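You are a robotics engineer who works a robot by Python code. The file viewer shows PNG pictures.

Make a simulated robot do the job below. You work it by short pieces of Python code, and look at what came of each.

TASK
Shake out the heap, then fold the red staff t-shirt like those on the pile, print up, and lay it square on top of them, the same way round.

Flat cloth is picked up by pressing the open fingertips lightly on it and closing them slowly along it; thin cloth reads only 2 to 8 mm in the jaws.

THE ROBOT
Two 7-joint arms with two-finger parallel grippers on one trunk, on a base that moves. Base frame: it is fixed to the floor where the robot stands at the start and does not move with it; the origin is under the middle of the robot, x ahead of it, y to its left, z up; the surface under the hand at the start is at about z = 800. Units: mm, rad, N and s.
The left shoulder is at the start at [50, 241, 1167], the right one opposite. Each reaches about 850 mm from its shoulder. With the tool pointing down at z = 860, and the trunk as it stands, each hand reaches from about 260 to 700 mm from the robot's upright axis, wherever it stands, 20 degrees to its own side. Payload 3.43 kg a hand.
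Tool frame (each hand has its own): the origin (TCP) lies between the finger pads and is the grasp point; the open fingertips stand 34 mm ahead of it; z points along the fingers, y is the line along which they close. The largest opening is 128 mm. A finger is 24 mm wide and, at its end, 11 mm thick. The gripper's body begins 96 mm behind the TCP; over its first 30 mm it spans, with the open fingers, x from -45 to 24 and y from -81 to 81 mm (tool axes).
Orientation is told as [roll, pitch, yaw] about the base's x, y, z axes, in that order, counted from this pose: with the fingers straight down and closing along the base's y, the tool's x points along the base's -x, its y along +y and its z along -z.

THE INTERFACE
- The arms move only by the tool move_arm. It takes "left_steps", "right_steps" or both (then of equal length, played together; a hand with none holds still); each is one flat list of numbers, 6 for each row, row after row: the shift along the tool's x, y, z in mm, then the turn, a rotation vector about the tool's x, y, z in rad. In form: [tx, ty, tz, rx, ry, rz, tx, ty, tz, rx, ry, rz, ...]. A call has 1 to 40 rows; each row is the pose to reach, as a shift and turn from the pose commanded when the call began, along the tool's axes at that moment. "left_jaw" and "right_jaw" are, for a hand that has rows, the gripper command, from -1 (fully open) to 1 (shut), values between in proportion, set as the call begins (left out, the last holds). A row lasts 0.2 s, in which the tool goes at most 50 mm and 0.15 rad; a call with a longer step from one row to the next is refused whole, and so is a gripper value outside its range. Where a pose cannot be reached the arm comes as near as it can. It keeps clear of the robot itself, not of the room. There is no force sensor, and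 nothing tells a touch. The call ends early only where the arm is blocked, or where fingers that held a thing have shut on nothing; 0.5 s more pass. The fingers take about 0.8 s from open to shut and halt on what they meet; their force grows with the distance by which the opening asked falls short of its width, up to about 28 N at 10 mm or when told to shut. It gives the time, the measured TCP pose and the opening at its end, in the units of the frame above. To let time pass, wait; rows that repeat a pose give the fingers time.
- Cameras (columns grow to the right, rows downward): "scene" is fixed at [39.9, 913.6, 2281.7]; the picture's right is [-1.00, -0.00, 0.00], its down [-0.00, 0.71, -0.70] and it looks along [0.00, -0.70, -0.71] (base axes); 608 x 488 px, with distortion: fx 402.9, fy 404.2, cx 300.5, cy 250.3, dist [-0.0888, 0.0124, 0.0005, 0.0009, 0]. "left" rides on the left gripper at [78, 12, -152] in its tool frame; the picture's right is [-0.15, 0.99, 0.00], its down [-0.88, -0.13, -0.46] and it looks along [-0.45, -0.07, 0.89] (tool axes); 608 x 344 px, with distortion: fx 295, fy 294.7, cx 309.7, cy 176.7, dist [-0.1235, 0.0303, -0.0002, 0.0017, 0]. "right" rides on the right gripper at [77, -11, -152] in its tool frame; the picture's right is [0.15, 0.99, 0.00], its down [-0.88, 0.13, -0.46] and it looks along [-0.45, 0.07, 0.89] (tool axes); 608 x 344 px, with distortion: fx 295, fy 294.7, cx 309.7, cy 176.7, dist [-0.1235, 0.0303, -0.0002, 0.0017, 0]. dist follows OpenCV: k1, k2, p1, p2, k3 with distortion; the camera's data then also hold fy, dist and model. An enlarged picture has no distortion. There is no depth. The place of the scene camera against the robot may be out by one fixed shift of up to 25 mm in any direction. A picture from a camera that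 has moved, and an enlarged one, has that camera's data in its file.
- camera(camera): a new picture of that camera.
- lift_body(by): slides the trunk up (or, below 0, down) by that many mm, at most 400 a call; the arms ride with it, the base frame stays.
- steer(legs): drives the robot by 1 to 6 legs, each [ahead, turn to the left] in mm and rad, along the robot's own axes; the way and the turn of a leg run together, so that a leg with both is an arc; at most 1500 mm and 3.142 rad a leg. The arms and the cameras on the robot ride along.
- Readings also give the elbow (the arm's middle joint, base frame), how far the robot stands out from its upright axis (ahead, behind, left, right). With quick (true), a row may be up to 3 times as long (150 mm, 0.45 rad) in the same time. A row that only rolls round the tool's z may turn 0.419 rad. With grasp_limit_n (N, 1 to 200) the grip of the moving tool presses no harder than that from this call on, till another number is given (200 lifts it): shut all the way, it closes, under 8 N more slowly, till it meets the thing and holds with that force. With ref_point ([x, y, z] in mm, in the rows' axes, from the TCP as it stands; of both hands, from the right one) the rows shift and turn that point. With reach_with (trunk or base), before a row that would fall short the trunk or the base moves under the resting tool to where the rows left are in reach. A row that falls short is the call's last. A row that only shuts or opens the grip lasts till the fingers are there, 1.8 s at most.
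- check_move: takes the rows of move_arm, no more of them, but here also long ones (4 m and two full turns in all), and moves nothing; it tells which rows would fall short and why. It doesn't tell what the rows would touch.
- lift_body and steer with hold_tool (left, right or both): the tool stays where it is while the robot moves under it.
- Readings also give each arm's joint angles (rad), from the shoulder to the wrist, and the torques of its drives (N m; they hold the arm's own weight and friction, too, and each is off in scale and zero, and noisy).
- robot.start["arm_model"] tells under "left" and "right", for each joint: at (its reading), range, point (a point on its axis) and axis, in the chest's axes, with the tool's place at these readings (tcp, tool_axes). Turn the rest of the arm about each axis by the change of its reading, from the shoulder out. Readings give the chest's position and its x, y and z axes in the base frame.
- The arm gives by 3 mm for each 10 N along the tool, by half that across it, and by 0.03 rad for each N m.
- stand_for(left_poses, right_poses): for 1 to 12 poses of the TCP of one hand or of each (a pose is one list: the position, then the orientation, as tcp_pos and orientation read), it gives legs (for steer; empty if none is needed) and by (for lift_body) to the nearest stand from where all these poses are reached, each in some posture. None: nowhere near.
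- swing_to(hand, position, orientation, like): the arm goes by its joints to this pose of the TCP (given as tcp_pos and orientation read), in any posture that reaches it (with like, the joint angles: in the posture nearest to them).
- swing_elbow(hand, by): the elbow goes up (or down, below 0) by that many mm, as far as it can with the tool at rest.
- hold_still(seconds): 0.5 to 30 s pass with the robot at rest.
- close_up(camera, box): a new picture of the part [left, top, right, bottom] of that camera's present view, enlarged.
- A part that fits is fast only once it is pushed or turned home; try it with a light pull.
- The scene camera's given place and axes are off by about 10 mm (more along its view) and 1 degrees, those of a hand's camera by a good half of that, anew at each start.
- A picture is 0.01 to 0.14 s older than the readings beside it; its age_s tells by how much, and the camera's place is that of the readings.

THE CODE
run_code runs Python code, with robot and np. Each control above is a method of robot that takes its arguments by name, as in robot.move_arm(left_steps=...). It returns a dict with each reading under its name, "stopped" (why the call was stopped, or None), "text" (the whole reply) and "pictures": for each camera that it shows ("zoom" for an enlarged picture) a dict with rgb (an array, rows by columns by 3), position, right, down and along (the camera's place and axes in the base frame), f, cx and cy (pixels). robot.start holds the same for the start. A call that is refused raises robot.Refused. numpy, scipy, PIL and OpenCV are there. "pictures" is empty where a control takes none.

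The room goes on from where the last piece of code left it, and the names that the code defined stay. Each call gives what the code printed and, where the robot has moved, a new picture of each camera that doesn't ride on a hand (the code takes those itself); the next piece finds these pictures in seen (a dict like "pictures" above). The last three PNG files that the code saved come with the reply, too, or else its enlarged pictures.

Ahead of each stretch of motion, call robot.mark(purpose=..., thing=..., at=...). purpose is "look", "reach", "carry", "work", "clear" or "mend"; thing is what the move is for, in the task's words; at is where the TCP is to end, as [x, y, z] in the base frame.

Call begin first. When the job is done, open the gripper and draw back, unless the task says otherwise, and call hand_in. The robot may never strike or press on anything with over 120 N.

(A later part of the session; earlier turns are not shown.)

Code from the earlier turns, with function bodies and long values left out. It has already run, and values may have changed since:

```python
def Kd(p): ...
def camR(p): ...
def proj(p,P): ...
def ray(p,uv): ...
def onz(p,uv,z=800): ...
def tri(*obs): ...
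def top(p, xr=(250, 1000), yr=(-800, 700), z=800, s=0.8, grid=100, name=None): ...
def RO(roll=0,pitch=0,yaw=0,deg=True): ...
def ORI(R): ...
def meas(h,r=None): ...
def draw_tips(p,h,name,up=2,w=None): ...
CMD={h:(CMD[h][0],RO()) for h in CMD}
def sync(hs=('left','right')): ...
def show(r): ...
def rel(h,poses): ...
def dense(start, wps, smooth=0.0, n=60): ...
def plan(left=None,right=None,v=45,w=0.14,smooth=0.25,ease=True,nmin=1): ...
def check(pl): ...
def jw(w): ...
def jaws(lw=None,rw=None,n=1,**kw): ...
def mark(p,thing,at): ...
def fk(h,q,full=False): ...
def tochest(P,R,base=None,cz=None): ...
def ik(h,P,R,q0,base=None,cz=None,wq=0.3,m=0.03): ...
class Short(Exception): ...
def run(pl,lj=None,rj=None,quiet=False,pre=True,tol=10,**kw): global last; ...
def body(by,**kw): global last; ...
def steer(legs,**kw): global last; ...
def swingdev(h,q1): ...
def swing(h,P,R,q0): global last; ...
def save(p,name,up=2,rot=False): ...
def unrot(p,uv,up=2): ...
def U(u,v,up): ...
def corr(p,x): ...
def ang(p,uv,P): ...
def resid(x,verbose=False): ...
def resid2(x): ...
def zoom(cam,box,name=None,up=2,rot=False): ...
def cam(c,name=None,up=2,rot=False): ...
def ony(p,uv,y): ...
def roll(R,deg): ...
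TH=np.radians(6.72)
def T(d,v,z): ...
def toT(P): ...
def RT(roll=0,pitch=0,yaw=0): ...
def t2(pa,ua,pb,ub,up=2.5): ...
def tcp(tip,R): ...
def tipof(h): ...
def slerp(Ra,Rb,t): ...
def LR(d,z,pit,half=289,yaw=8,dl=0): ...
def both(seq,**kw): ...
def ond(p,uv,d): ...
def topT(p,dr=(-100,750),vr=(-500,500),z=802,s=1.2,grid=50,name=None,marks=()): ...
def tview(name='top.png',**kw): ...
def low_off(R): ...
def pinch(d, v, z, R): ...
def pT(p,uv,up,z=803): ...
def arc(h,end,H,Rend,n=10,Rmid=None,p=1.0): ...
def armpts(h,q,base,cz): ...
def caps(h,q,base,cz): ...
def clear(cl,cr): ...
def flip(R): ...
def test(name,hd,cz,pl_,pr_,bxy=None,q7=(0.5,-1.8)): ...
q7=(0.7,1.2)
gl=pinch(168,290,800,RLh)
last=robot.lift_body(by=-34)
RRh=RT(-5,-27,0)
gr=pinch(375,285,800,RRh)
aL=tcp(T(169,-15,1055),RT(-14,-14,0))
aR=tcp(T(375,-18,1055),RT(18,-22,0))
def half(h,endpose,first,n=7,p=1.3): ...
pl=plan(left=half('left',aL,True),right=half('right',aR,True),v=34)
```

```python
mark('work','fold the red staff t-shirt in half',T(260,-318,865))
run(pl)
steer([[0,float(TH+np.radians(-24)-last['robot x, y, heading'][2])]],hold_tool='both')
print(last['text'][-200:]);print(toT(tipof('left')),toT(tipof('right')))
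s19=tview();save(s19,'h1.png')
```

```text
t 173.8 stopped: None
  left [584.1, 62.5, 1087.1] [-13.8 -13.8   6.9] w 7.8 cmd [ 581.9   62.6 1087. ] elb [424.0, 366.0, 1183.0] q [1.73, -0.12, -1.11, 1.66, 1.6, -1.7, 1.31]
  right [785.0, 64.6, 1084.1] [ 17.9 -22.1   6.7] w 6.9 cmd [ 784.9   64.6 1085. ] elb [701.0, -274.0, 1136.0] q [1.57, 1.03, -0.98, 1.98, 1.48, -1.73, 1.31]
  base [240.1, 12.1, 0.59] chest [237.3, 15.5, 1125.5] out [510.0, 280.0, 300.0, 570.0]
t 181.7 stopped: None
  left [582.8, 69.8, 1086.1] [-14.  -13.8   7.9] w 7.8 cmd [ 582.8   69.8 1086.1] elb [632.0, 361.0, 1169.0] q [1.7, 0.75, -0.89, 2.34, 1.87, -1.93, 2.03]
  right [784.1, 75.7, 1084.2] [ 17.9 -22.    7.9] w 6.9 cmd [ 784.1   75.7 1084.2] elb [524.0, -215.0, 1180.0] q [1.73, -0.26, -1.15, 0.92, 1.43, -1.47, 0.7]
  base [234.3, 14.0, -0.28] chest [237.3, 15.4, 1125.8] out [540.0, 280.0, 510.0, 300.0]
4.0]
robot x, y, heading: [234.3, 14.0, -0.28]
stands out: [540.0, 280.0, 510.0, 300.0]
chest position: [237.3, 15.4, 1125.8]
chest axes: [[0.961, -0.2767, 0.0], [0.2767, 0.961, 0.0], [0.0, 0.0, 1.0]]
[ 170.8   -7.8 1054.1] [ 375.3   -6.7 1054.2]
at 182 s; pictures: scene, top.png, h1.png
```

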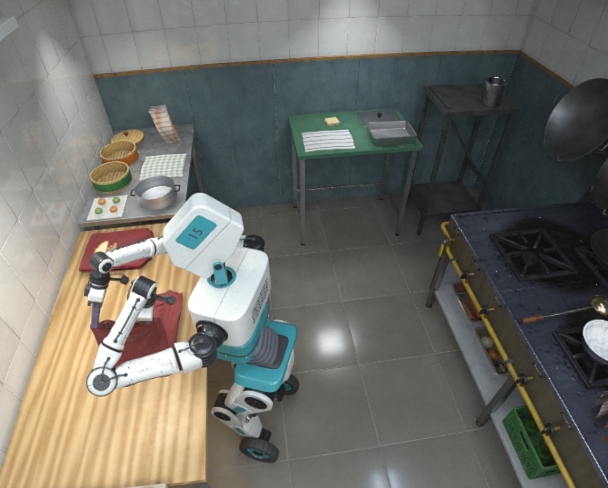

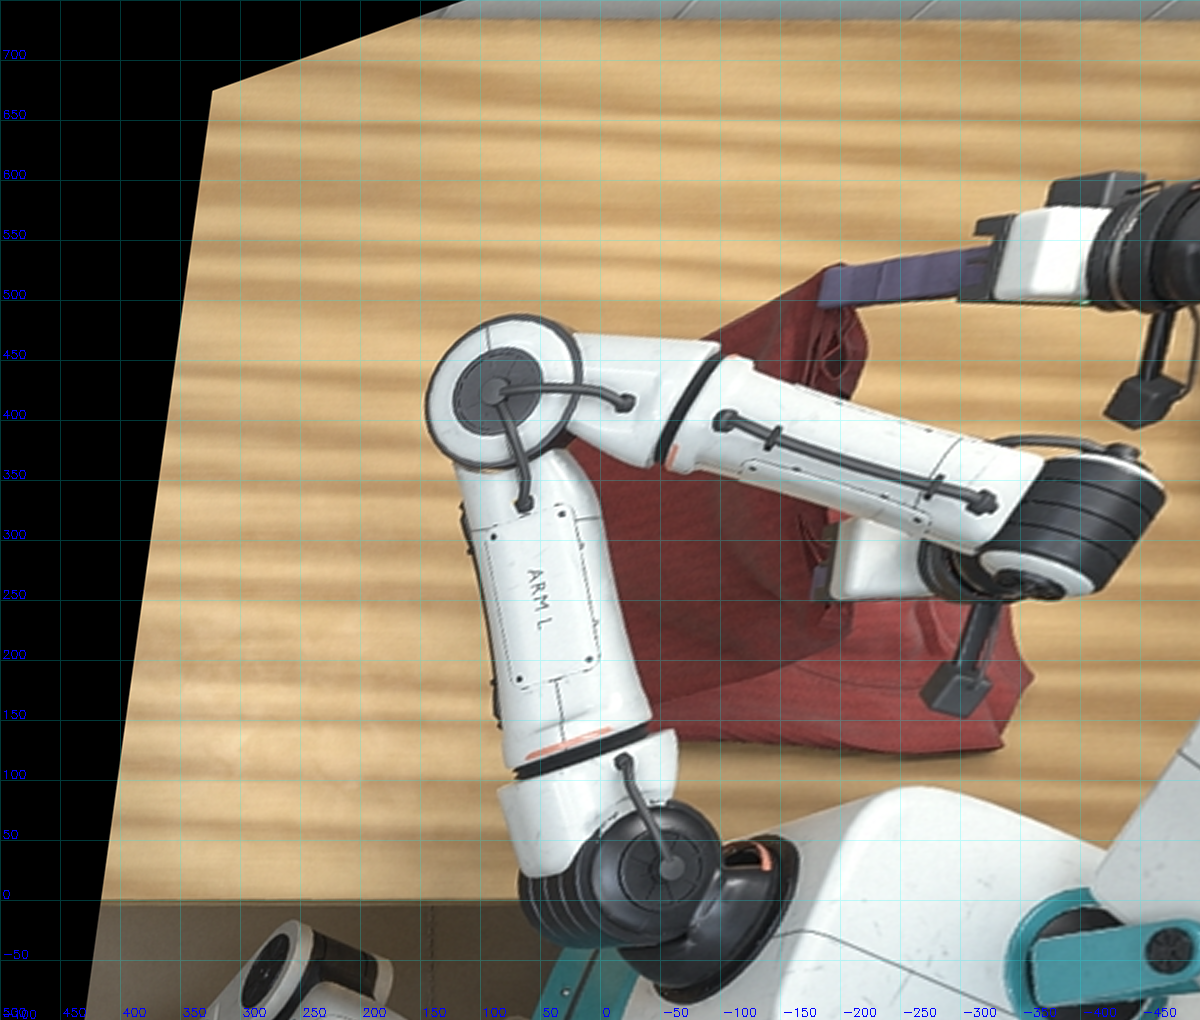

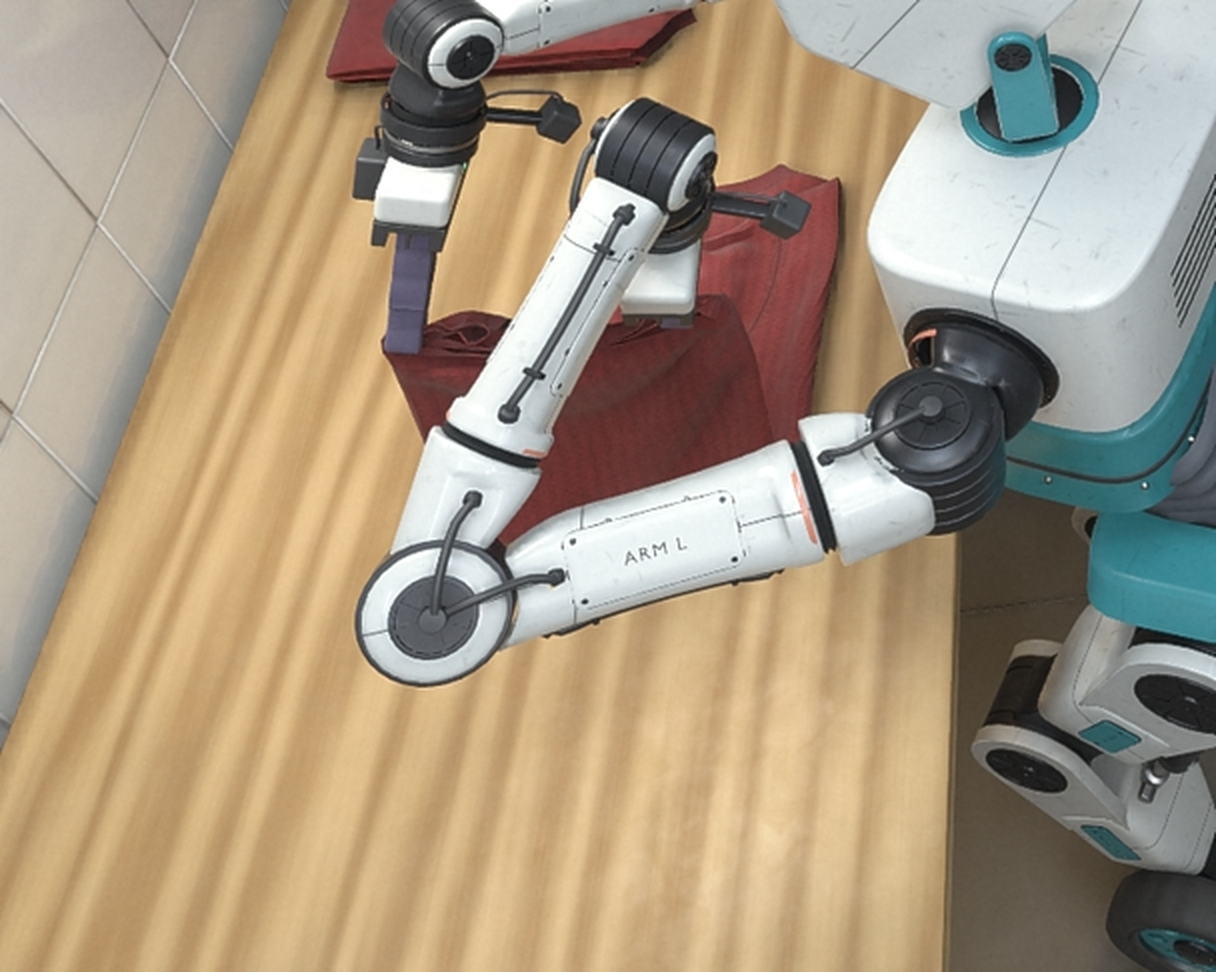

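```python
print(CMD)
print(tipof('left'),tipof('right'))
p=zoom('scene',[100,130,420,390],'z.png')
```

```text
{'left': (array([ 582.8,   69.8, 1086.1]), array([[-1. , -0.1,  0.3],
       [-0.1,  1. , -0.2],
       [-0.2, -0.2, -0.9]])), 'right': (array([ 784.1,   75.7, 1084.2]), array([[-0.9, -0.2,  0.3],
       [-0.1,  0.9,  0.4],
       [-0.4,  0.3, -0.9]]))}
[ 591.7   62.7 1054.1] [ 794.7   87.7 1054.2]
at 182 s; pictures: z.png
```

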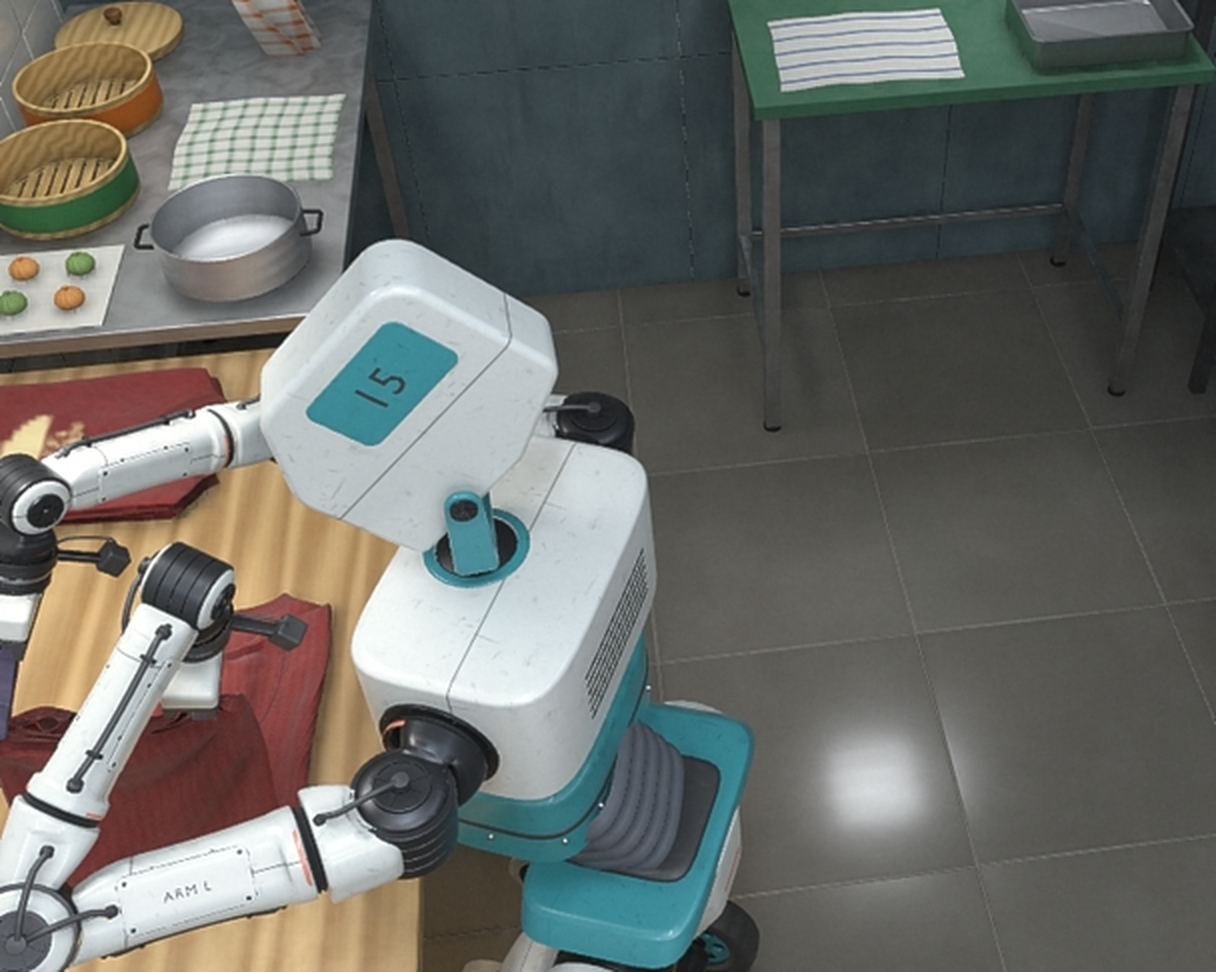

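```python
for rl in [0,-6,-12]:
    RL=RT(rl,-10,0); RR=RT(22,-15,0)
    endL=(tcp(T(158,-312,832),RL),RL); endR=(tcp(T(364,-315,832),RR),RR)
    try:
        a=half('left',endL,False); b=half('right',endR,False)
        pl=plan(left=a,right=b,v=34)
        print(rl, check(pl))
    except Exception as e:
        print('err',e)
for (P,R) in a: print(np.round(toT(P+34*R[:,2])))
```

```text
err setting an array element with a sequence. The requested array has an inhomogeneous shape after 2 dimensions. The detected shape was (2, 3) + inhomogeneous part.
err setting an array element with a sequence. The requested array has an inhomogeneous shape after 2 dimensions. The detected shape was (2, 3) + inhomogeneous part.
err setting an array element with a sequence. The requested array has an inhomogeneous shape after 2 dimensions. The detected shape was (2, 3) + inhomogeneous part.
Traceback (most recent call last):
  File "code84", line 10, in <module>
    for (P,R) in a: print(np.round(toT(P+34*R[:,2])))
        ^^^^^
ValueError: too many values to unpack (expected 2)
at 182 s; pictures: none, as the robot has not moved
```

```python
print(tcp(T(158,-312,832),RT(0,-10,0)))
for rl in [0,-6,-12]:
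    RL=RT(rl,-10,0); RR=RT(22,-15,0)
    endL=tcp(T(158,-312,832),RL); endR=tcp(T(364,-315,832),RR)
    try:
        a=half('left',endL,False); b=half('right',endR,False)
        pl=plan(left=a,right=b,v=34)
        print(rl, check(pl))
    except Exception as e:
        print('err',e)
for (P,R) in a: print(np.round(toT(P+34*R[:,2])))
for (P,R) in b: print(np.round(toT(P+34*R[:,2])))
```

```text
(array([ 608.7, -241.6,  865.5]), array([[-1. , -0.1,  0.2],
       [-0.1,  1. ,  0. ],
       [-0.2,  0. , -1. ]]))
every row is in reach
0 {'stopped': None, 'text': 'every row is in reach', 'every row is in reach': '', 'pictures': {}}
every row is in reach
-6 {'stopped': None, 'text': 'every row is in reach', 'every row is in reach': '', 'pictures': {}}
every row is in reach
-12 {'stopped': None, 'text': 'every row is in reach', 'every row is in reach': '', 'pictures': {}}
[ 168.  -75. 1047.]
[ 165. -140. 1026.]
[ 163. -197.  993.]
[ 161. -246.  952.]
[ 159. -282.  907.]
[ 158. -304.  863.]
[ 158. -312.  832.]
[ 373.  -75. 1047.]
[ 370. -140. 1026.]
[ 368. -199.  993.]
[ 366. -248.  952.]
[ 365. -284.  907.]
[ 364. -307.  864.]
[ 364. -315.  832.]
at 182 s; pictures: scene
```

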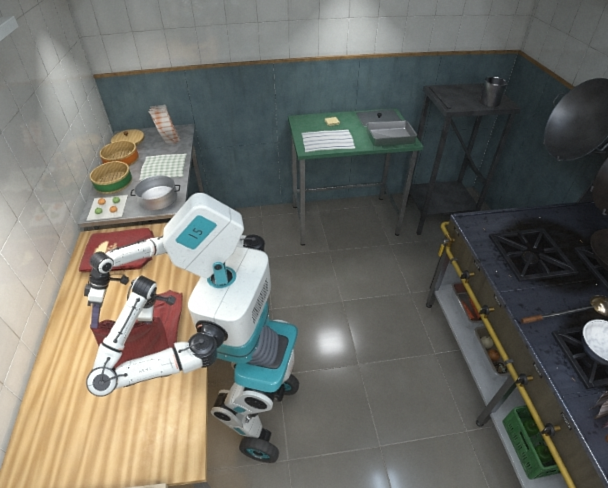

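```python
RL=RT(-6,-10,0); RR=RT(22,-15,0)
endL=tcp(T(157,-312,832),RL); endR=tcp(T(362,-314,832),RR)
mark('work','fold the red staff t-shirt in half',endL[0])
r=run(plan(left=half('left',endL,False),right=half('right',endR,False),v=34))
tview()
pl_=cam('left','l.png'); pr_=cam('right','r.png')
```

```text
t 185.7 stopped: None
  left [607.3, -237.7, 865.4] [ -6.1 -10.1   6.7] w 7.8 cmd [ 607.4 -238.2  865.3] elb [620.0, 77.0, 1114.0] q [1.54, -0.18, -1.63, 1.36, 1.35, -1.48, 1.95]
  right [811.6, -232.0, 862.2] [ 21.8 -15.1   6.9] w 6.9 cmd [ 810.8 -232.6  862.5] elb [473.0, -390.0, 1048.0] q [1.28, 0.33, -1.13, 0.98, 1.49, -1.38, 0.09]
  base [234.3, 14.0, -0.28] chest [237.3, 15.5, 1125.8] out [660.0, 280.0, 300.0, 400.0]
at 186 s; pictures: scene, top.png, l.png, r.png
```

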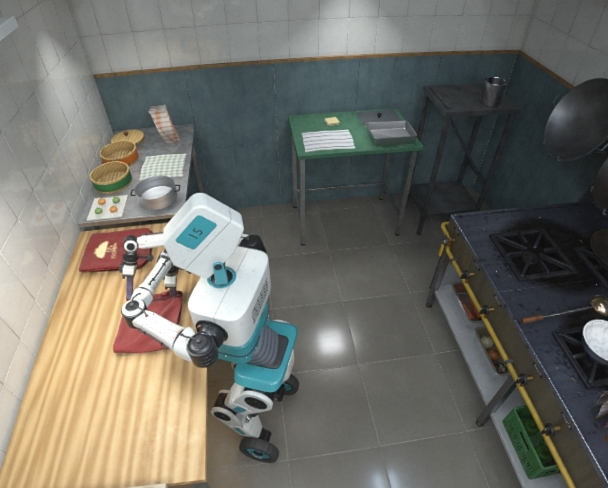

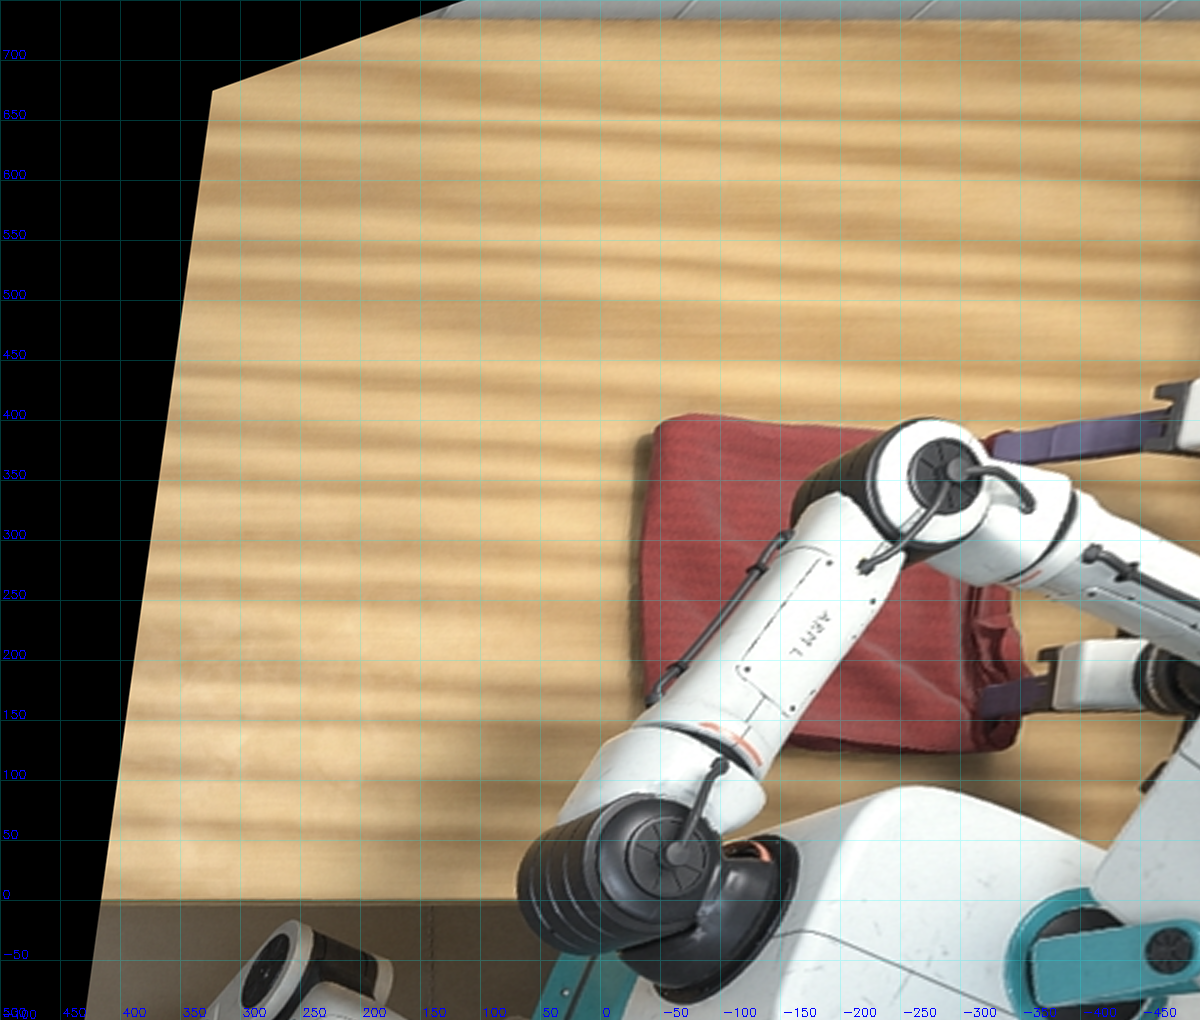

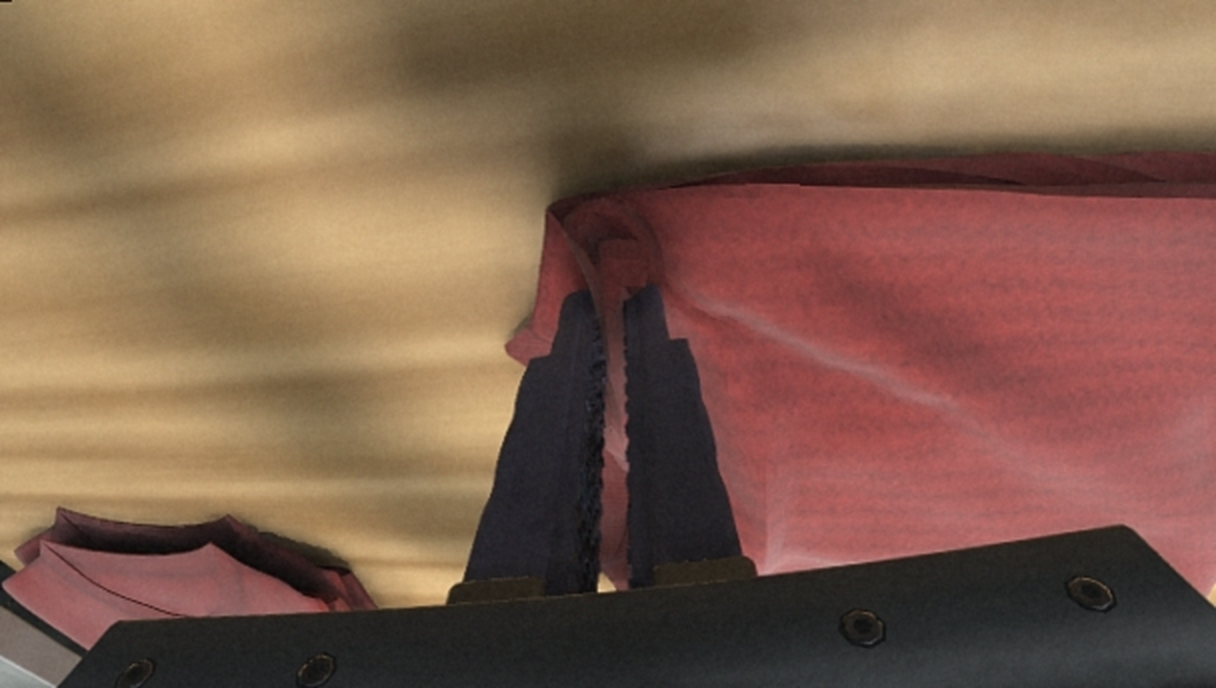

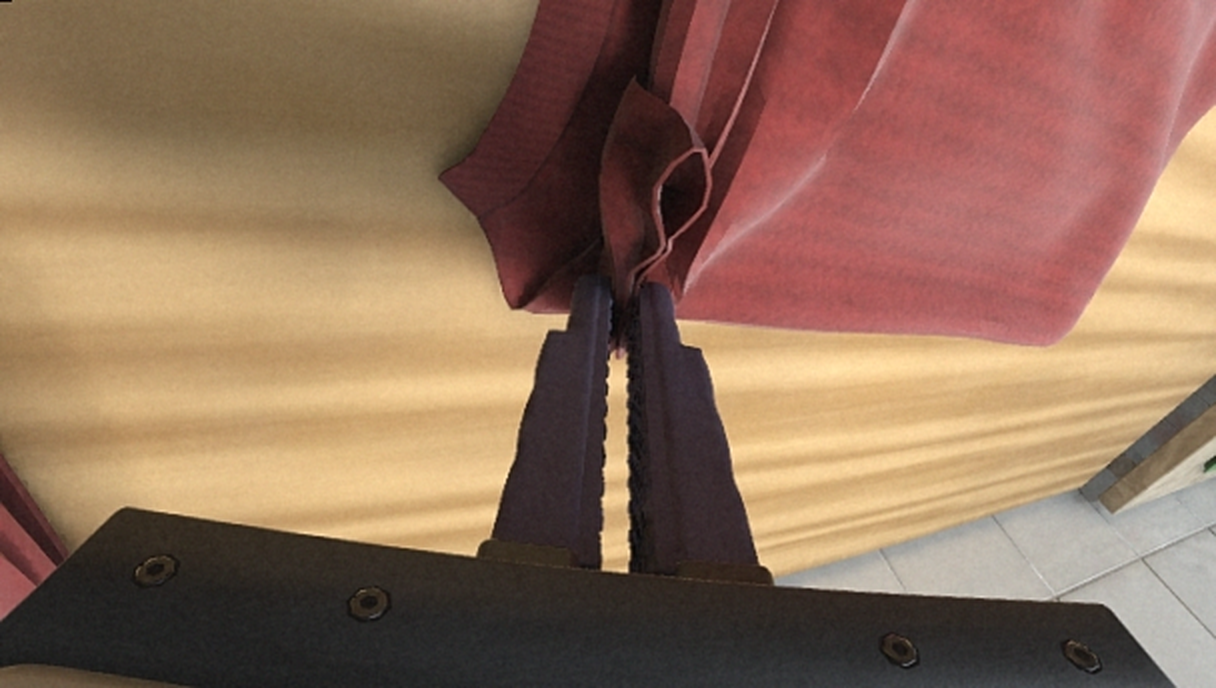

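```python
for uv,z in [((1055,345),815),((1085,310),820),((1210,100),820),((441,178),802),((510,308),803),((637,80),835),((700,150),835)]:
    print(uv,np.round(pT(pr_,uv,2,z)))
for uv,z in [((507,347),802),((550,208),803),((1210,155),803),((1210,195),820),((800,185),822)]:
    print('L',uv,np.round(pT(pl_,uv,2,z)))
p=zoom('scene',[100,280,200,365],'z.png')
topT(p,dr=(50,480),vr=(-430,60),z=812,s=2.2,name='t.png')
topT(pr_,dr=(50,480),vr=(-430,60),z=815,s=2.2,name='t2.png')
```

```text
(1055, 345) [415.  17.]
(1085, 310) [380.   3.]
(1210, 100) [257. -50.]
(441, 178) [ 332. -368.]
(510, 308) [ 382. -342.]
(637, 80) [ 287. -329.]
(700, 150) [ 303. -306.]
L (507, 347) [ 185. -363.]
L (550, 208) [ 128. -332.]
L (1210, 155) [ 132. -116.]
L (1210, 195) [ 137. -126.]
L (800, 185) [ 122. -252.]
at 186 s; pictures: z.png, t.png, t2.png
```

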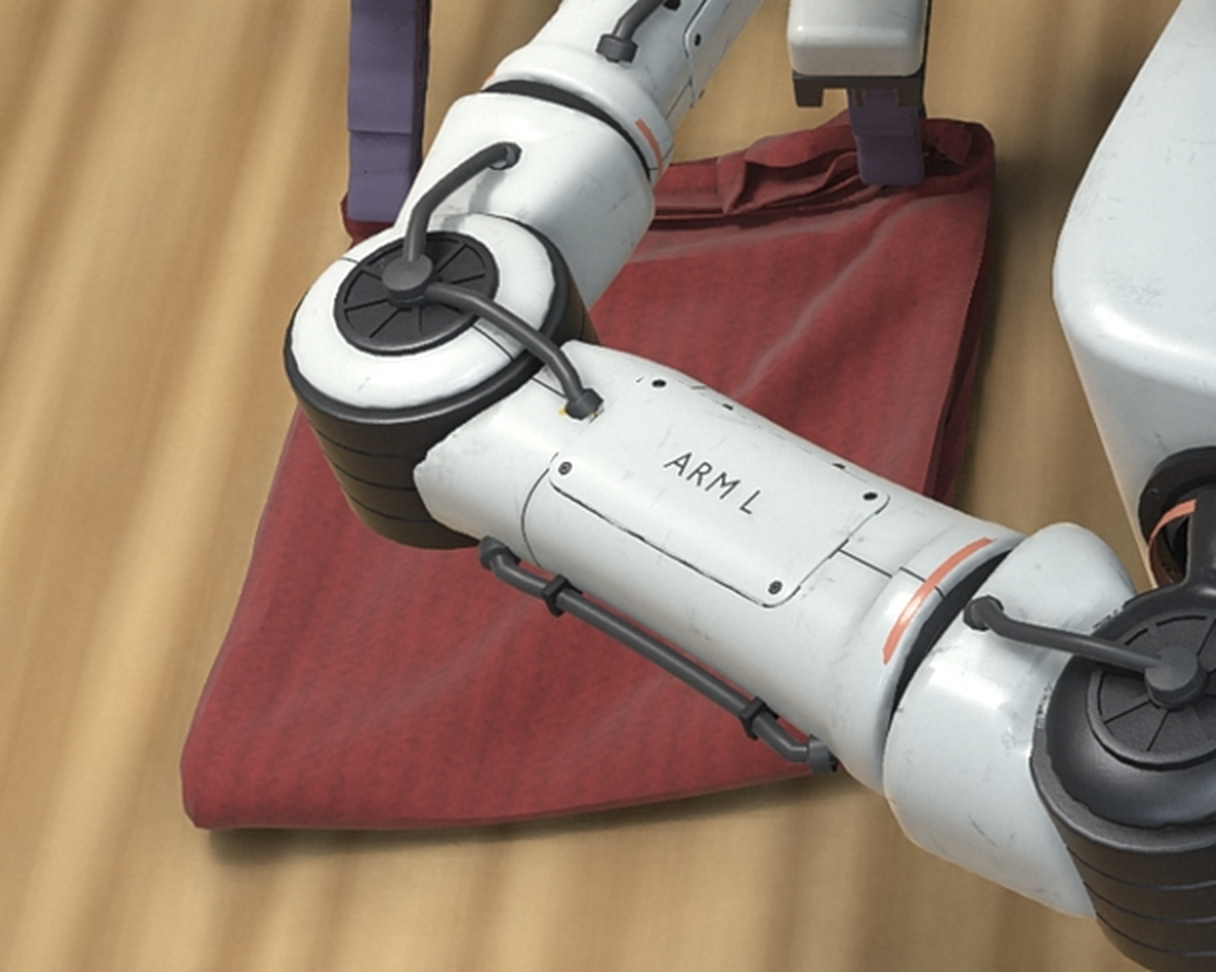

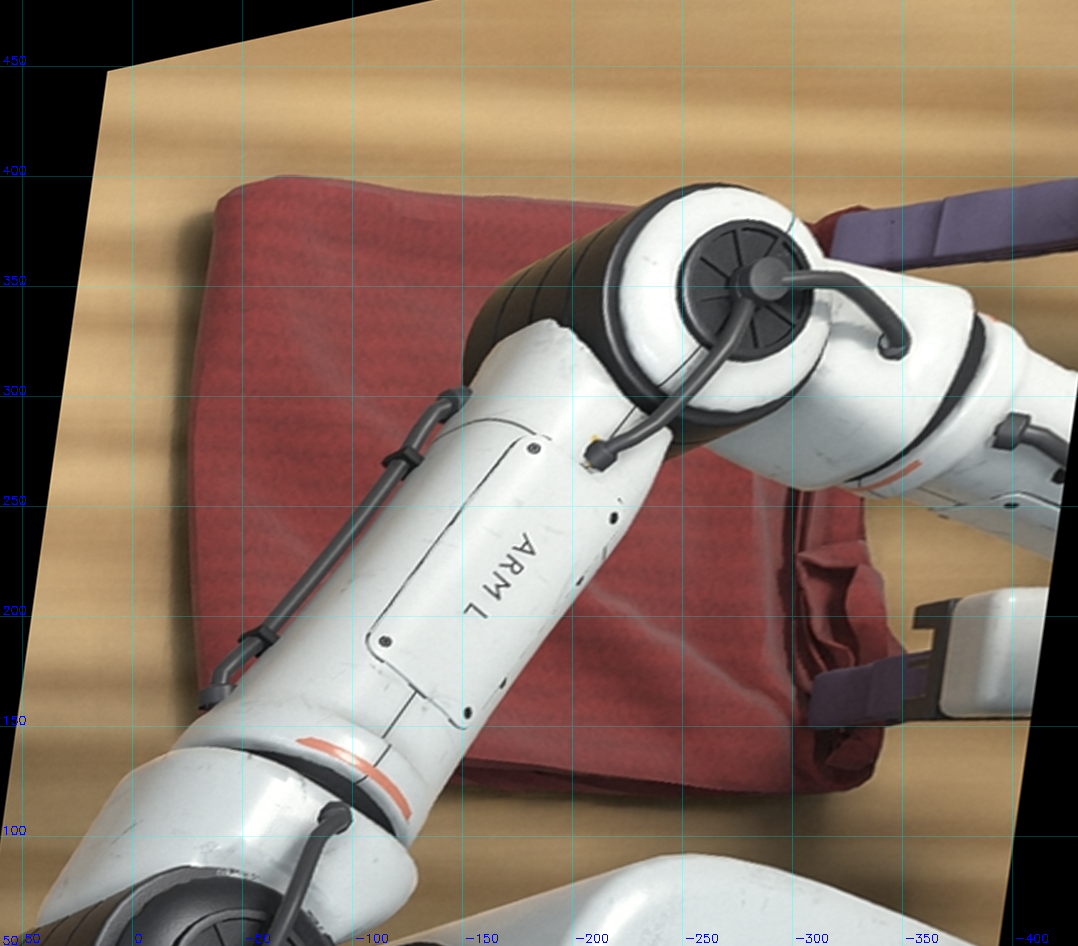

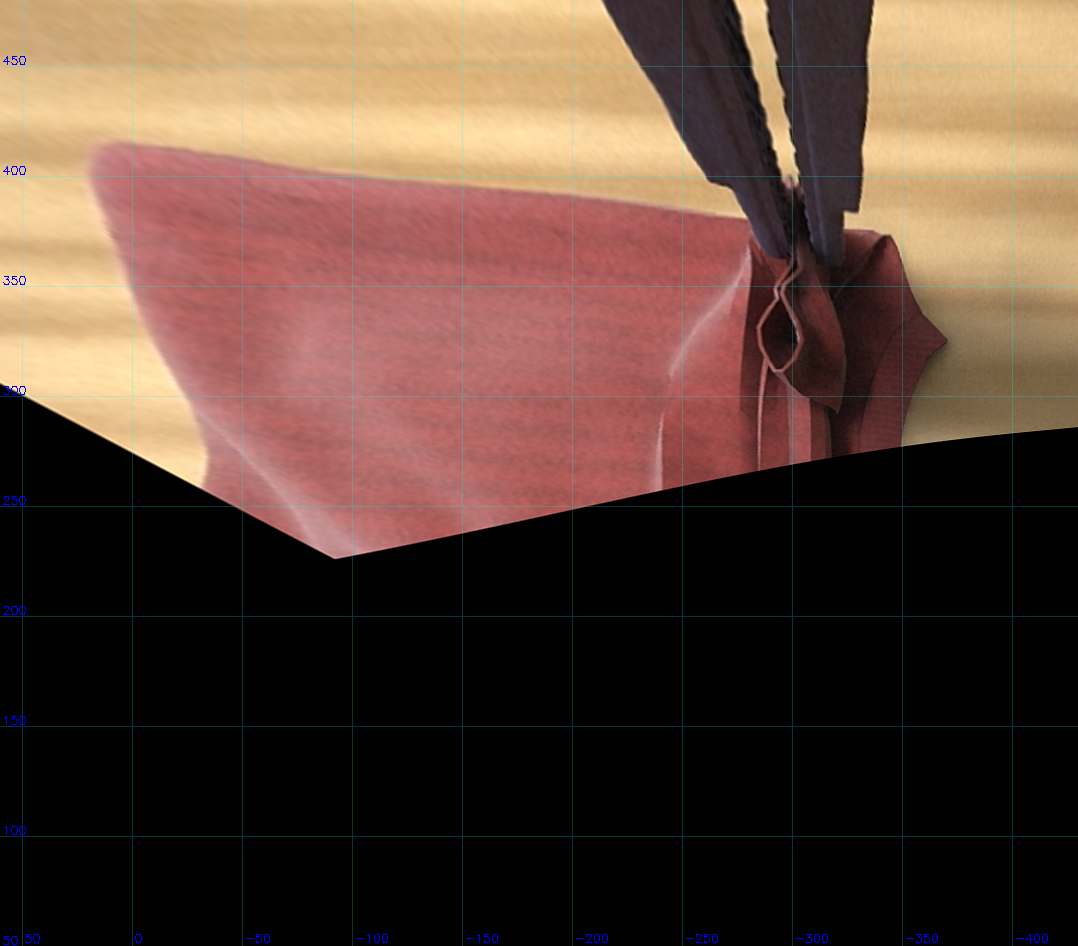

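```python
RL1=RT(-10,-10,0); RR1=RT(18,-15,0)
L=[tcp(T(157,-322,826),RL1),tcp(T(157,-345,826),RL1),tcp(T(158,-368,836),RT(-14,-10,0)),tcp(T(165,-375,900),RT(-14,-10,0))]
Rr=[tcp(T(362,-322,826),RR1),tcp(T(362,-345,826),RR1),tcp(T(362,-368,836),RR1),tcp(T(362,-385,900),RR1)]
pl=plan(left=L,right=Rr,v=16)
print(check(pl)['text'])
```

```text
every row is in reach
every row is in reach
at 186 s; pictures: scene
```

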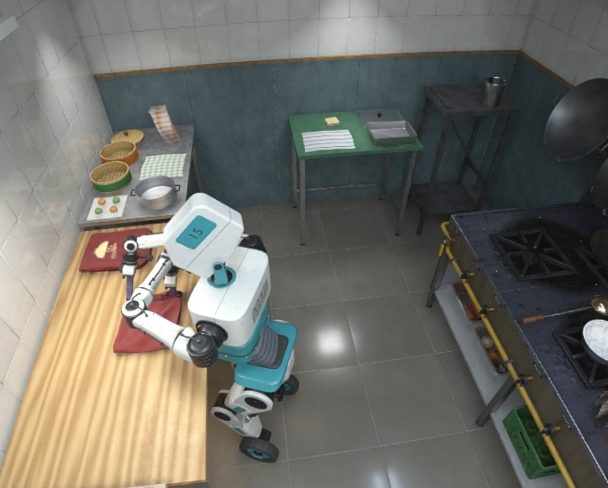

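```python
mark('clear','red staff t-shirt hem',L[-1][0])
jaws(lw=26,rw=26)
r=run(plan(left=L,right=Rr,v=18))
p=zoom('scene',[100,280,200,365],'z.png')
pl_=cam('left','l.png'); pr_=cam('right','r.png')
```

```text
t 186.7 stopped: None
  left [607.3, -237.8, 865.4] [ -6.1 -10.1   6.7] w 25.8 cmd [ 607.4 -238.2  865.3] elb [620.0, 77.0, 1115.0] q [1.54, -0.18, -1.63, 1.36, 1.35, -1.48, 1.95]
  right [811.7, -233.1, 862.3] [ 21.8 -15.1   6.9] w 25.8 cmd [ 810.8 -232.6  862.5] elb [473.0, -391.0, 1048.0] q [1.28, 0.33, -1.13, 0.97, 1.49, -1.38, 0.09]
  base [234.3, 14.0, -0.28] chest [237.2, 15.4, 1125.8] out [660.0, 280.0, 300.0, 400.0]
t 189.1 stopped: None
  left [621.8, -294.9, 932.4] [-14.1 -10.    6.7] w 25.8 cmd [ 622.3 -295.1  932.5] elb [607.0, 56.0, 1139.0] q [1.61, -0.26, -1.51, 1.2, 1.35, -1.44, 1.84]
  right [819.5, -300.9, 931.1] [ 18.2 -15.1   6.6] w 25.8 cmd [ 818.7 -300.9  931.2] elb [476.0, -401.0, 1091.0] q [1.42, 0.36, -1.09, 0.85, 1.48, -1.52, 0.0]
  base [234.3, 14.0, -0.28] chest [237.2, 15.4, 1127.6] out [690.0, 280.0, 300.0, 400.0]
at 189 s; pictures: scene, z.png, l.png, r.png
```

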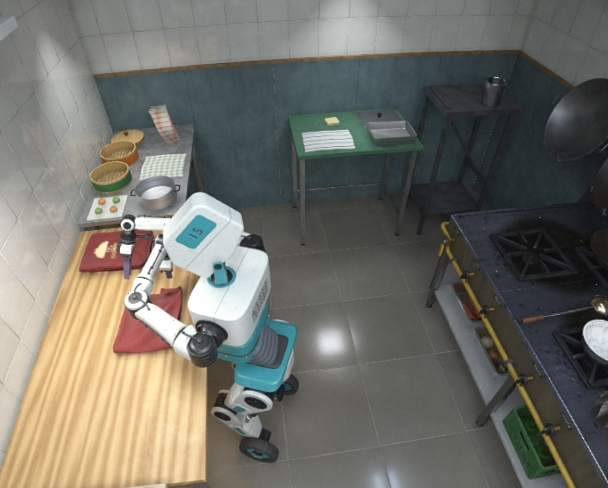

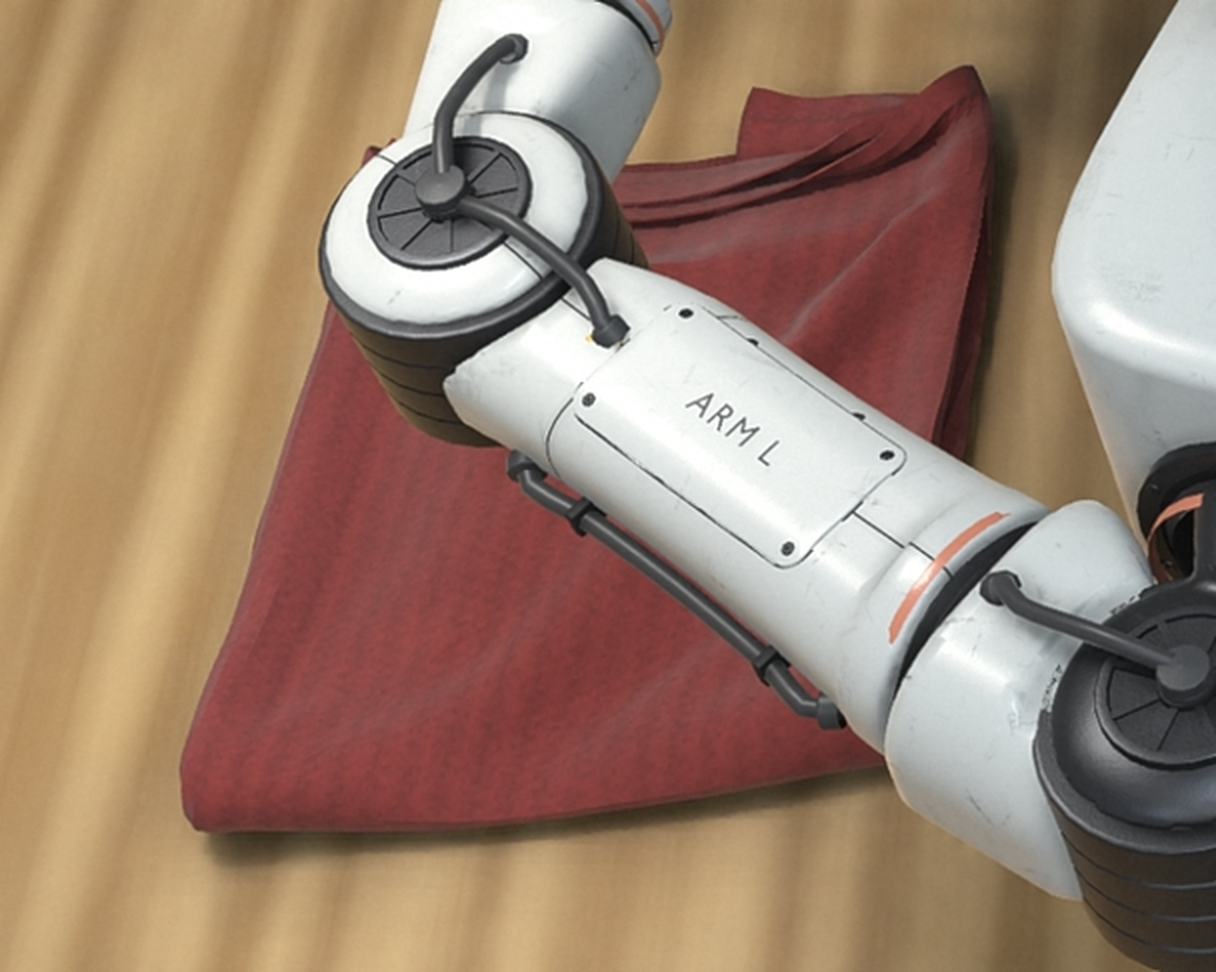

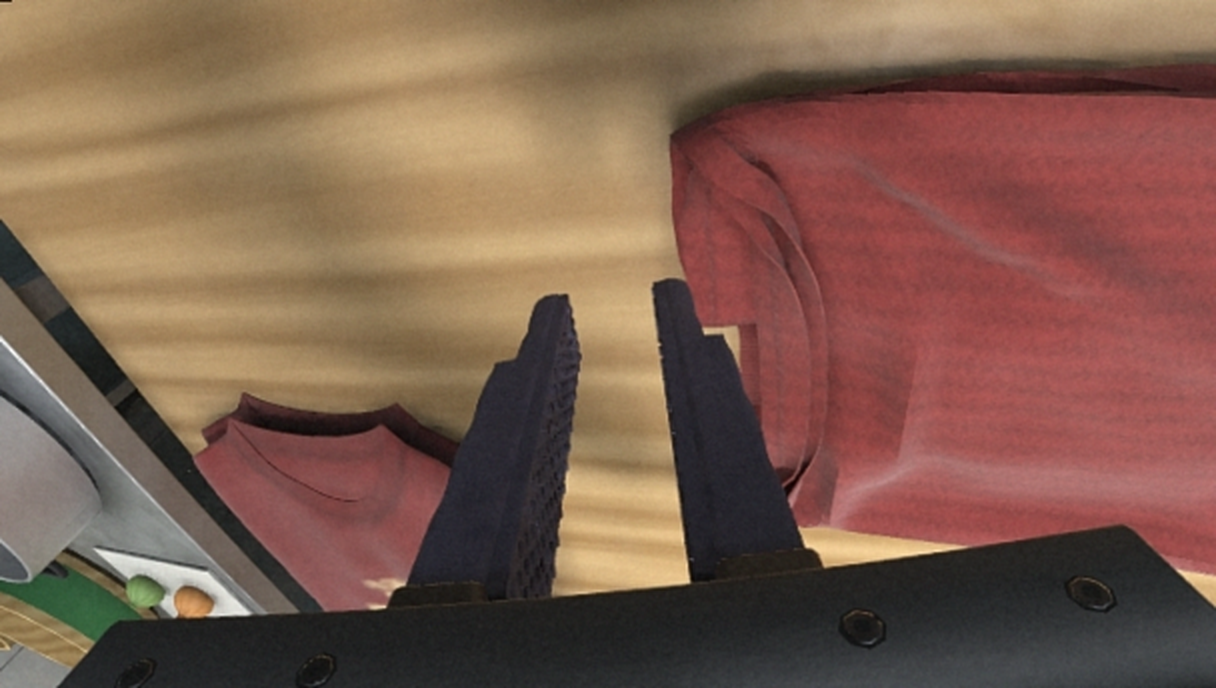

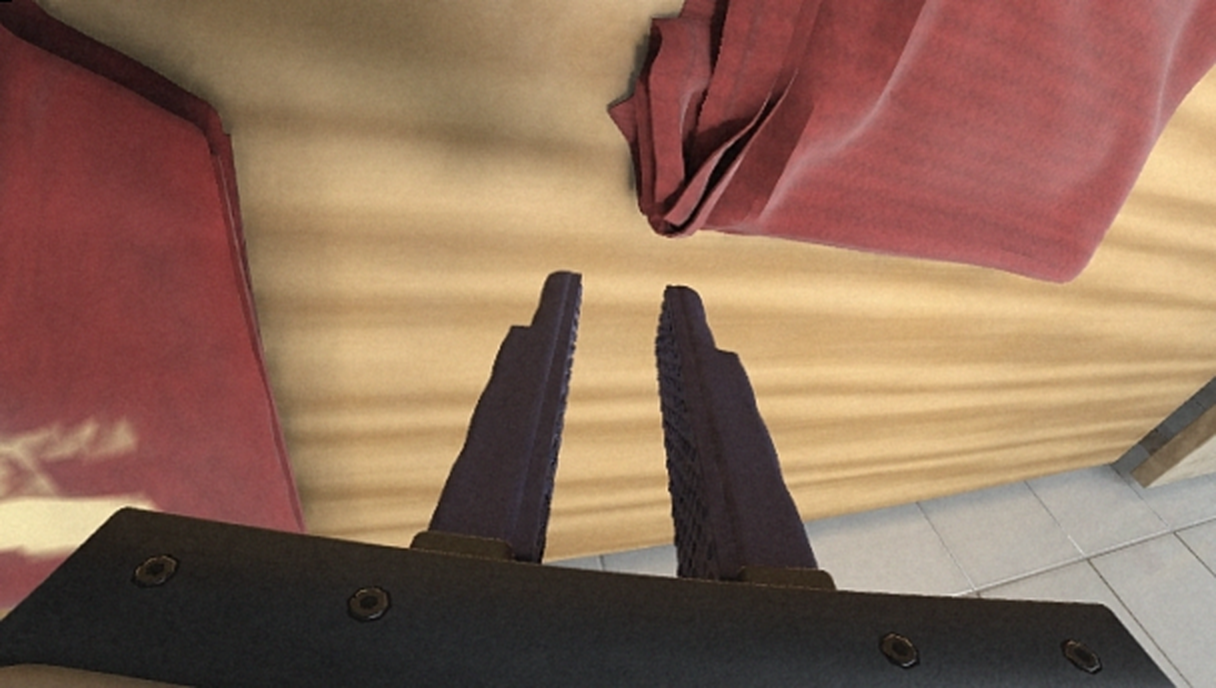

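```python
topT(p,dr=(50,480),vr=(-430,60),z=820,s=2.2,name='t.png')
topT(pr_,dr=(50,480),vr=(-430,60),z=818,s=2.2,name='t2.png')
topT(pl_,dr=(50,480),vr=(-430,60),z=818,s=2.2,name='t3.png')
```

```text
at 189 s; pictures: t.png, t2.png, t3.png
```

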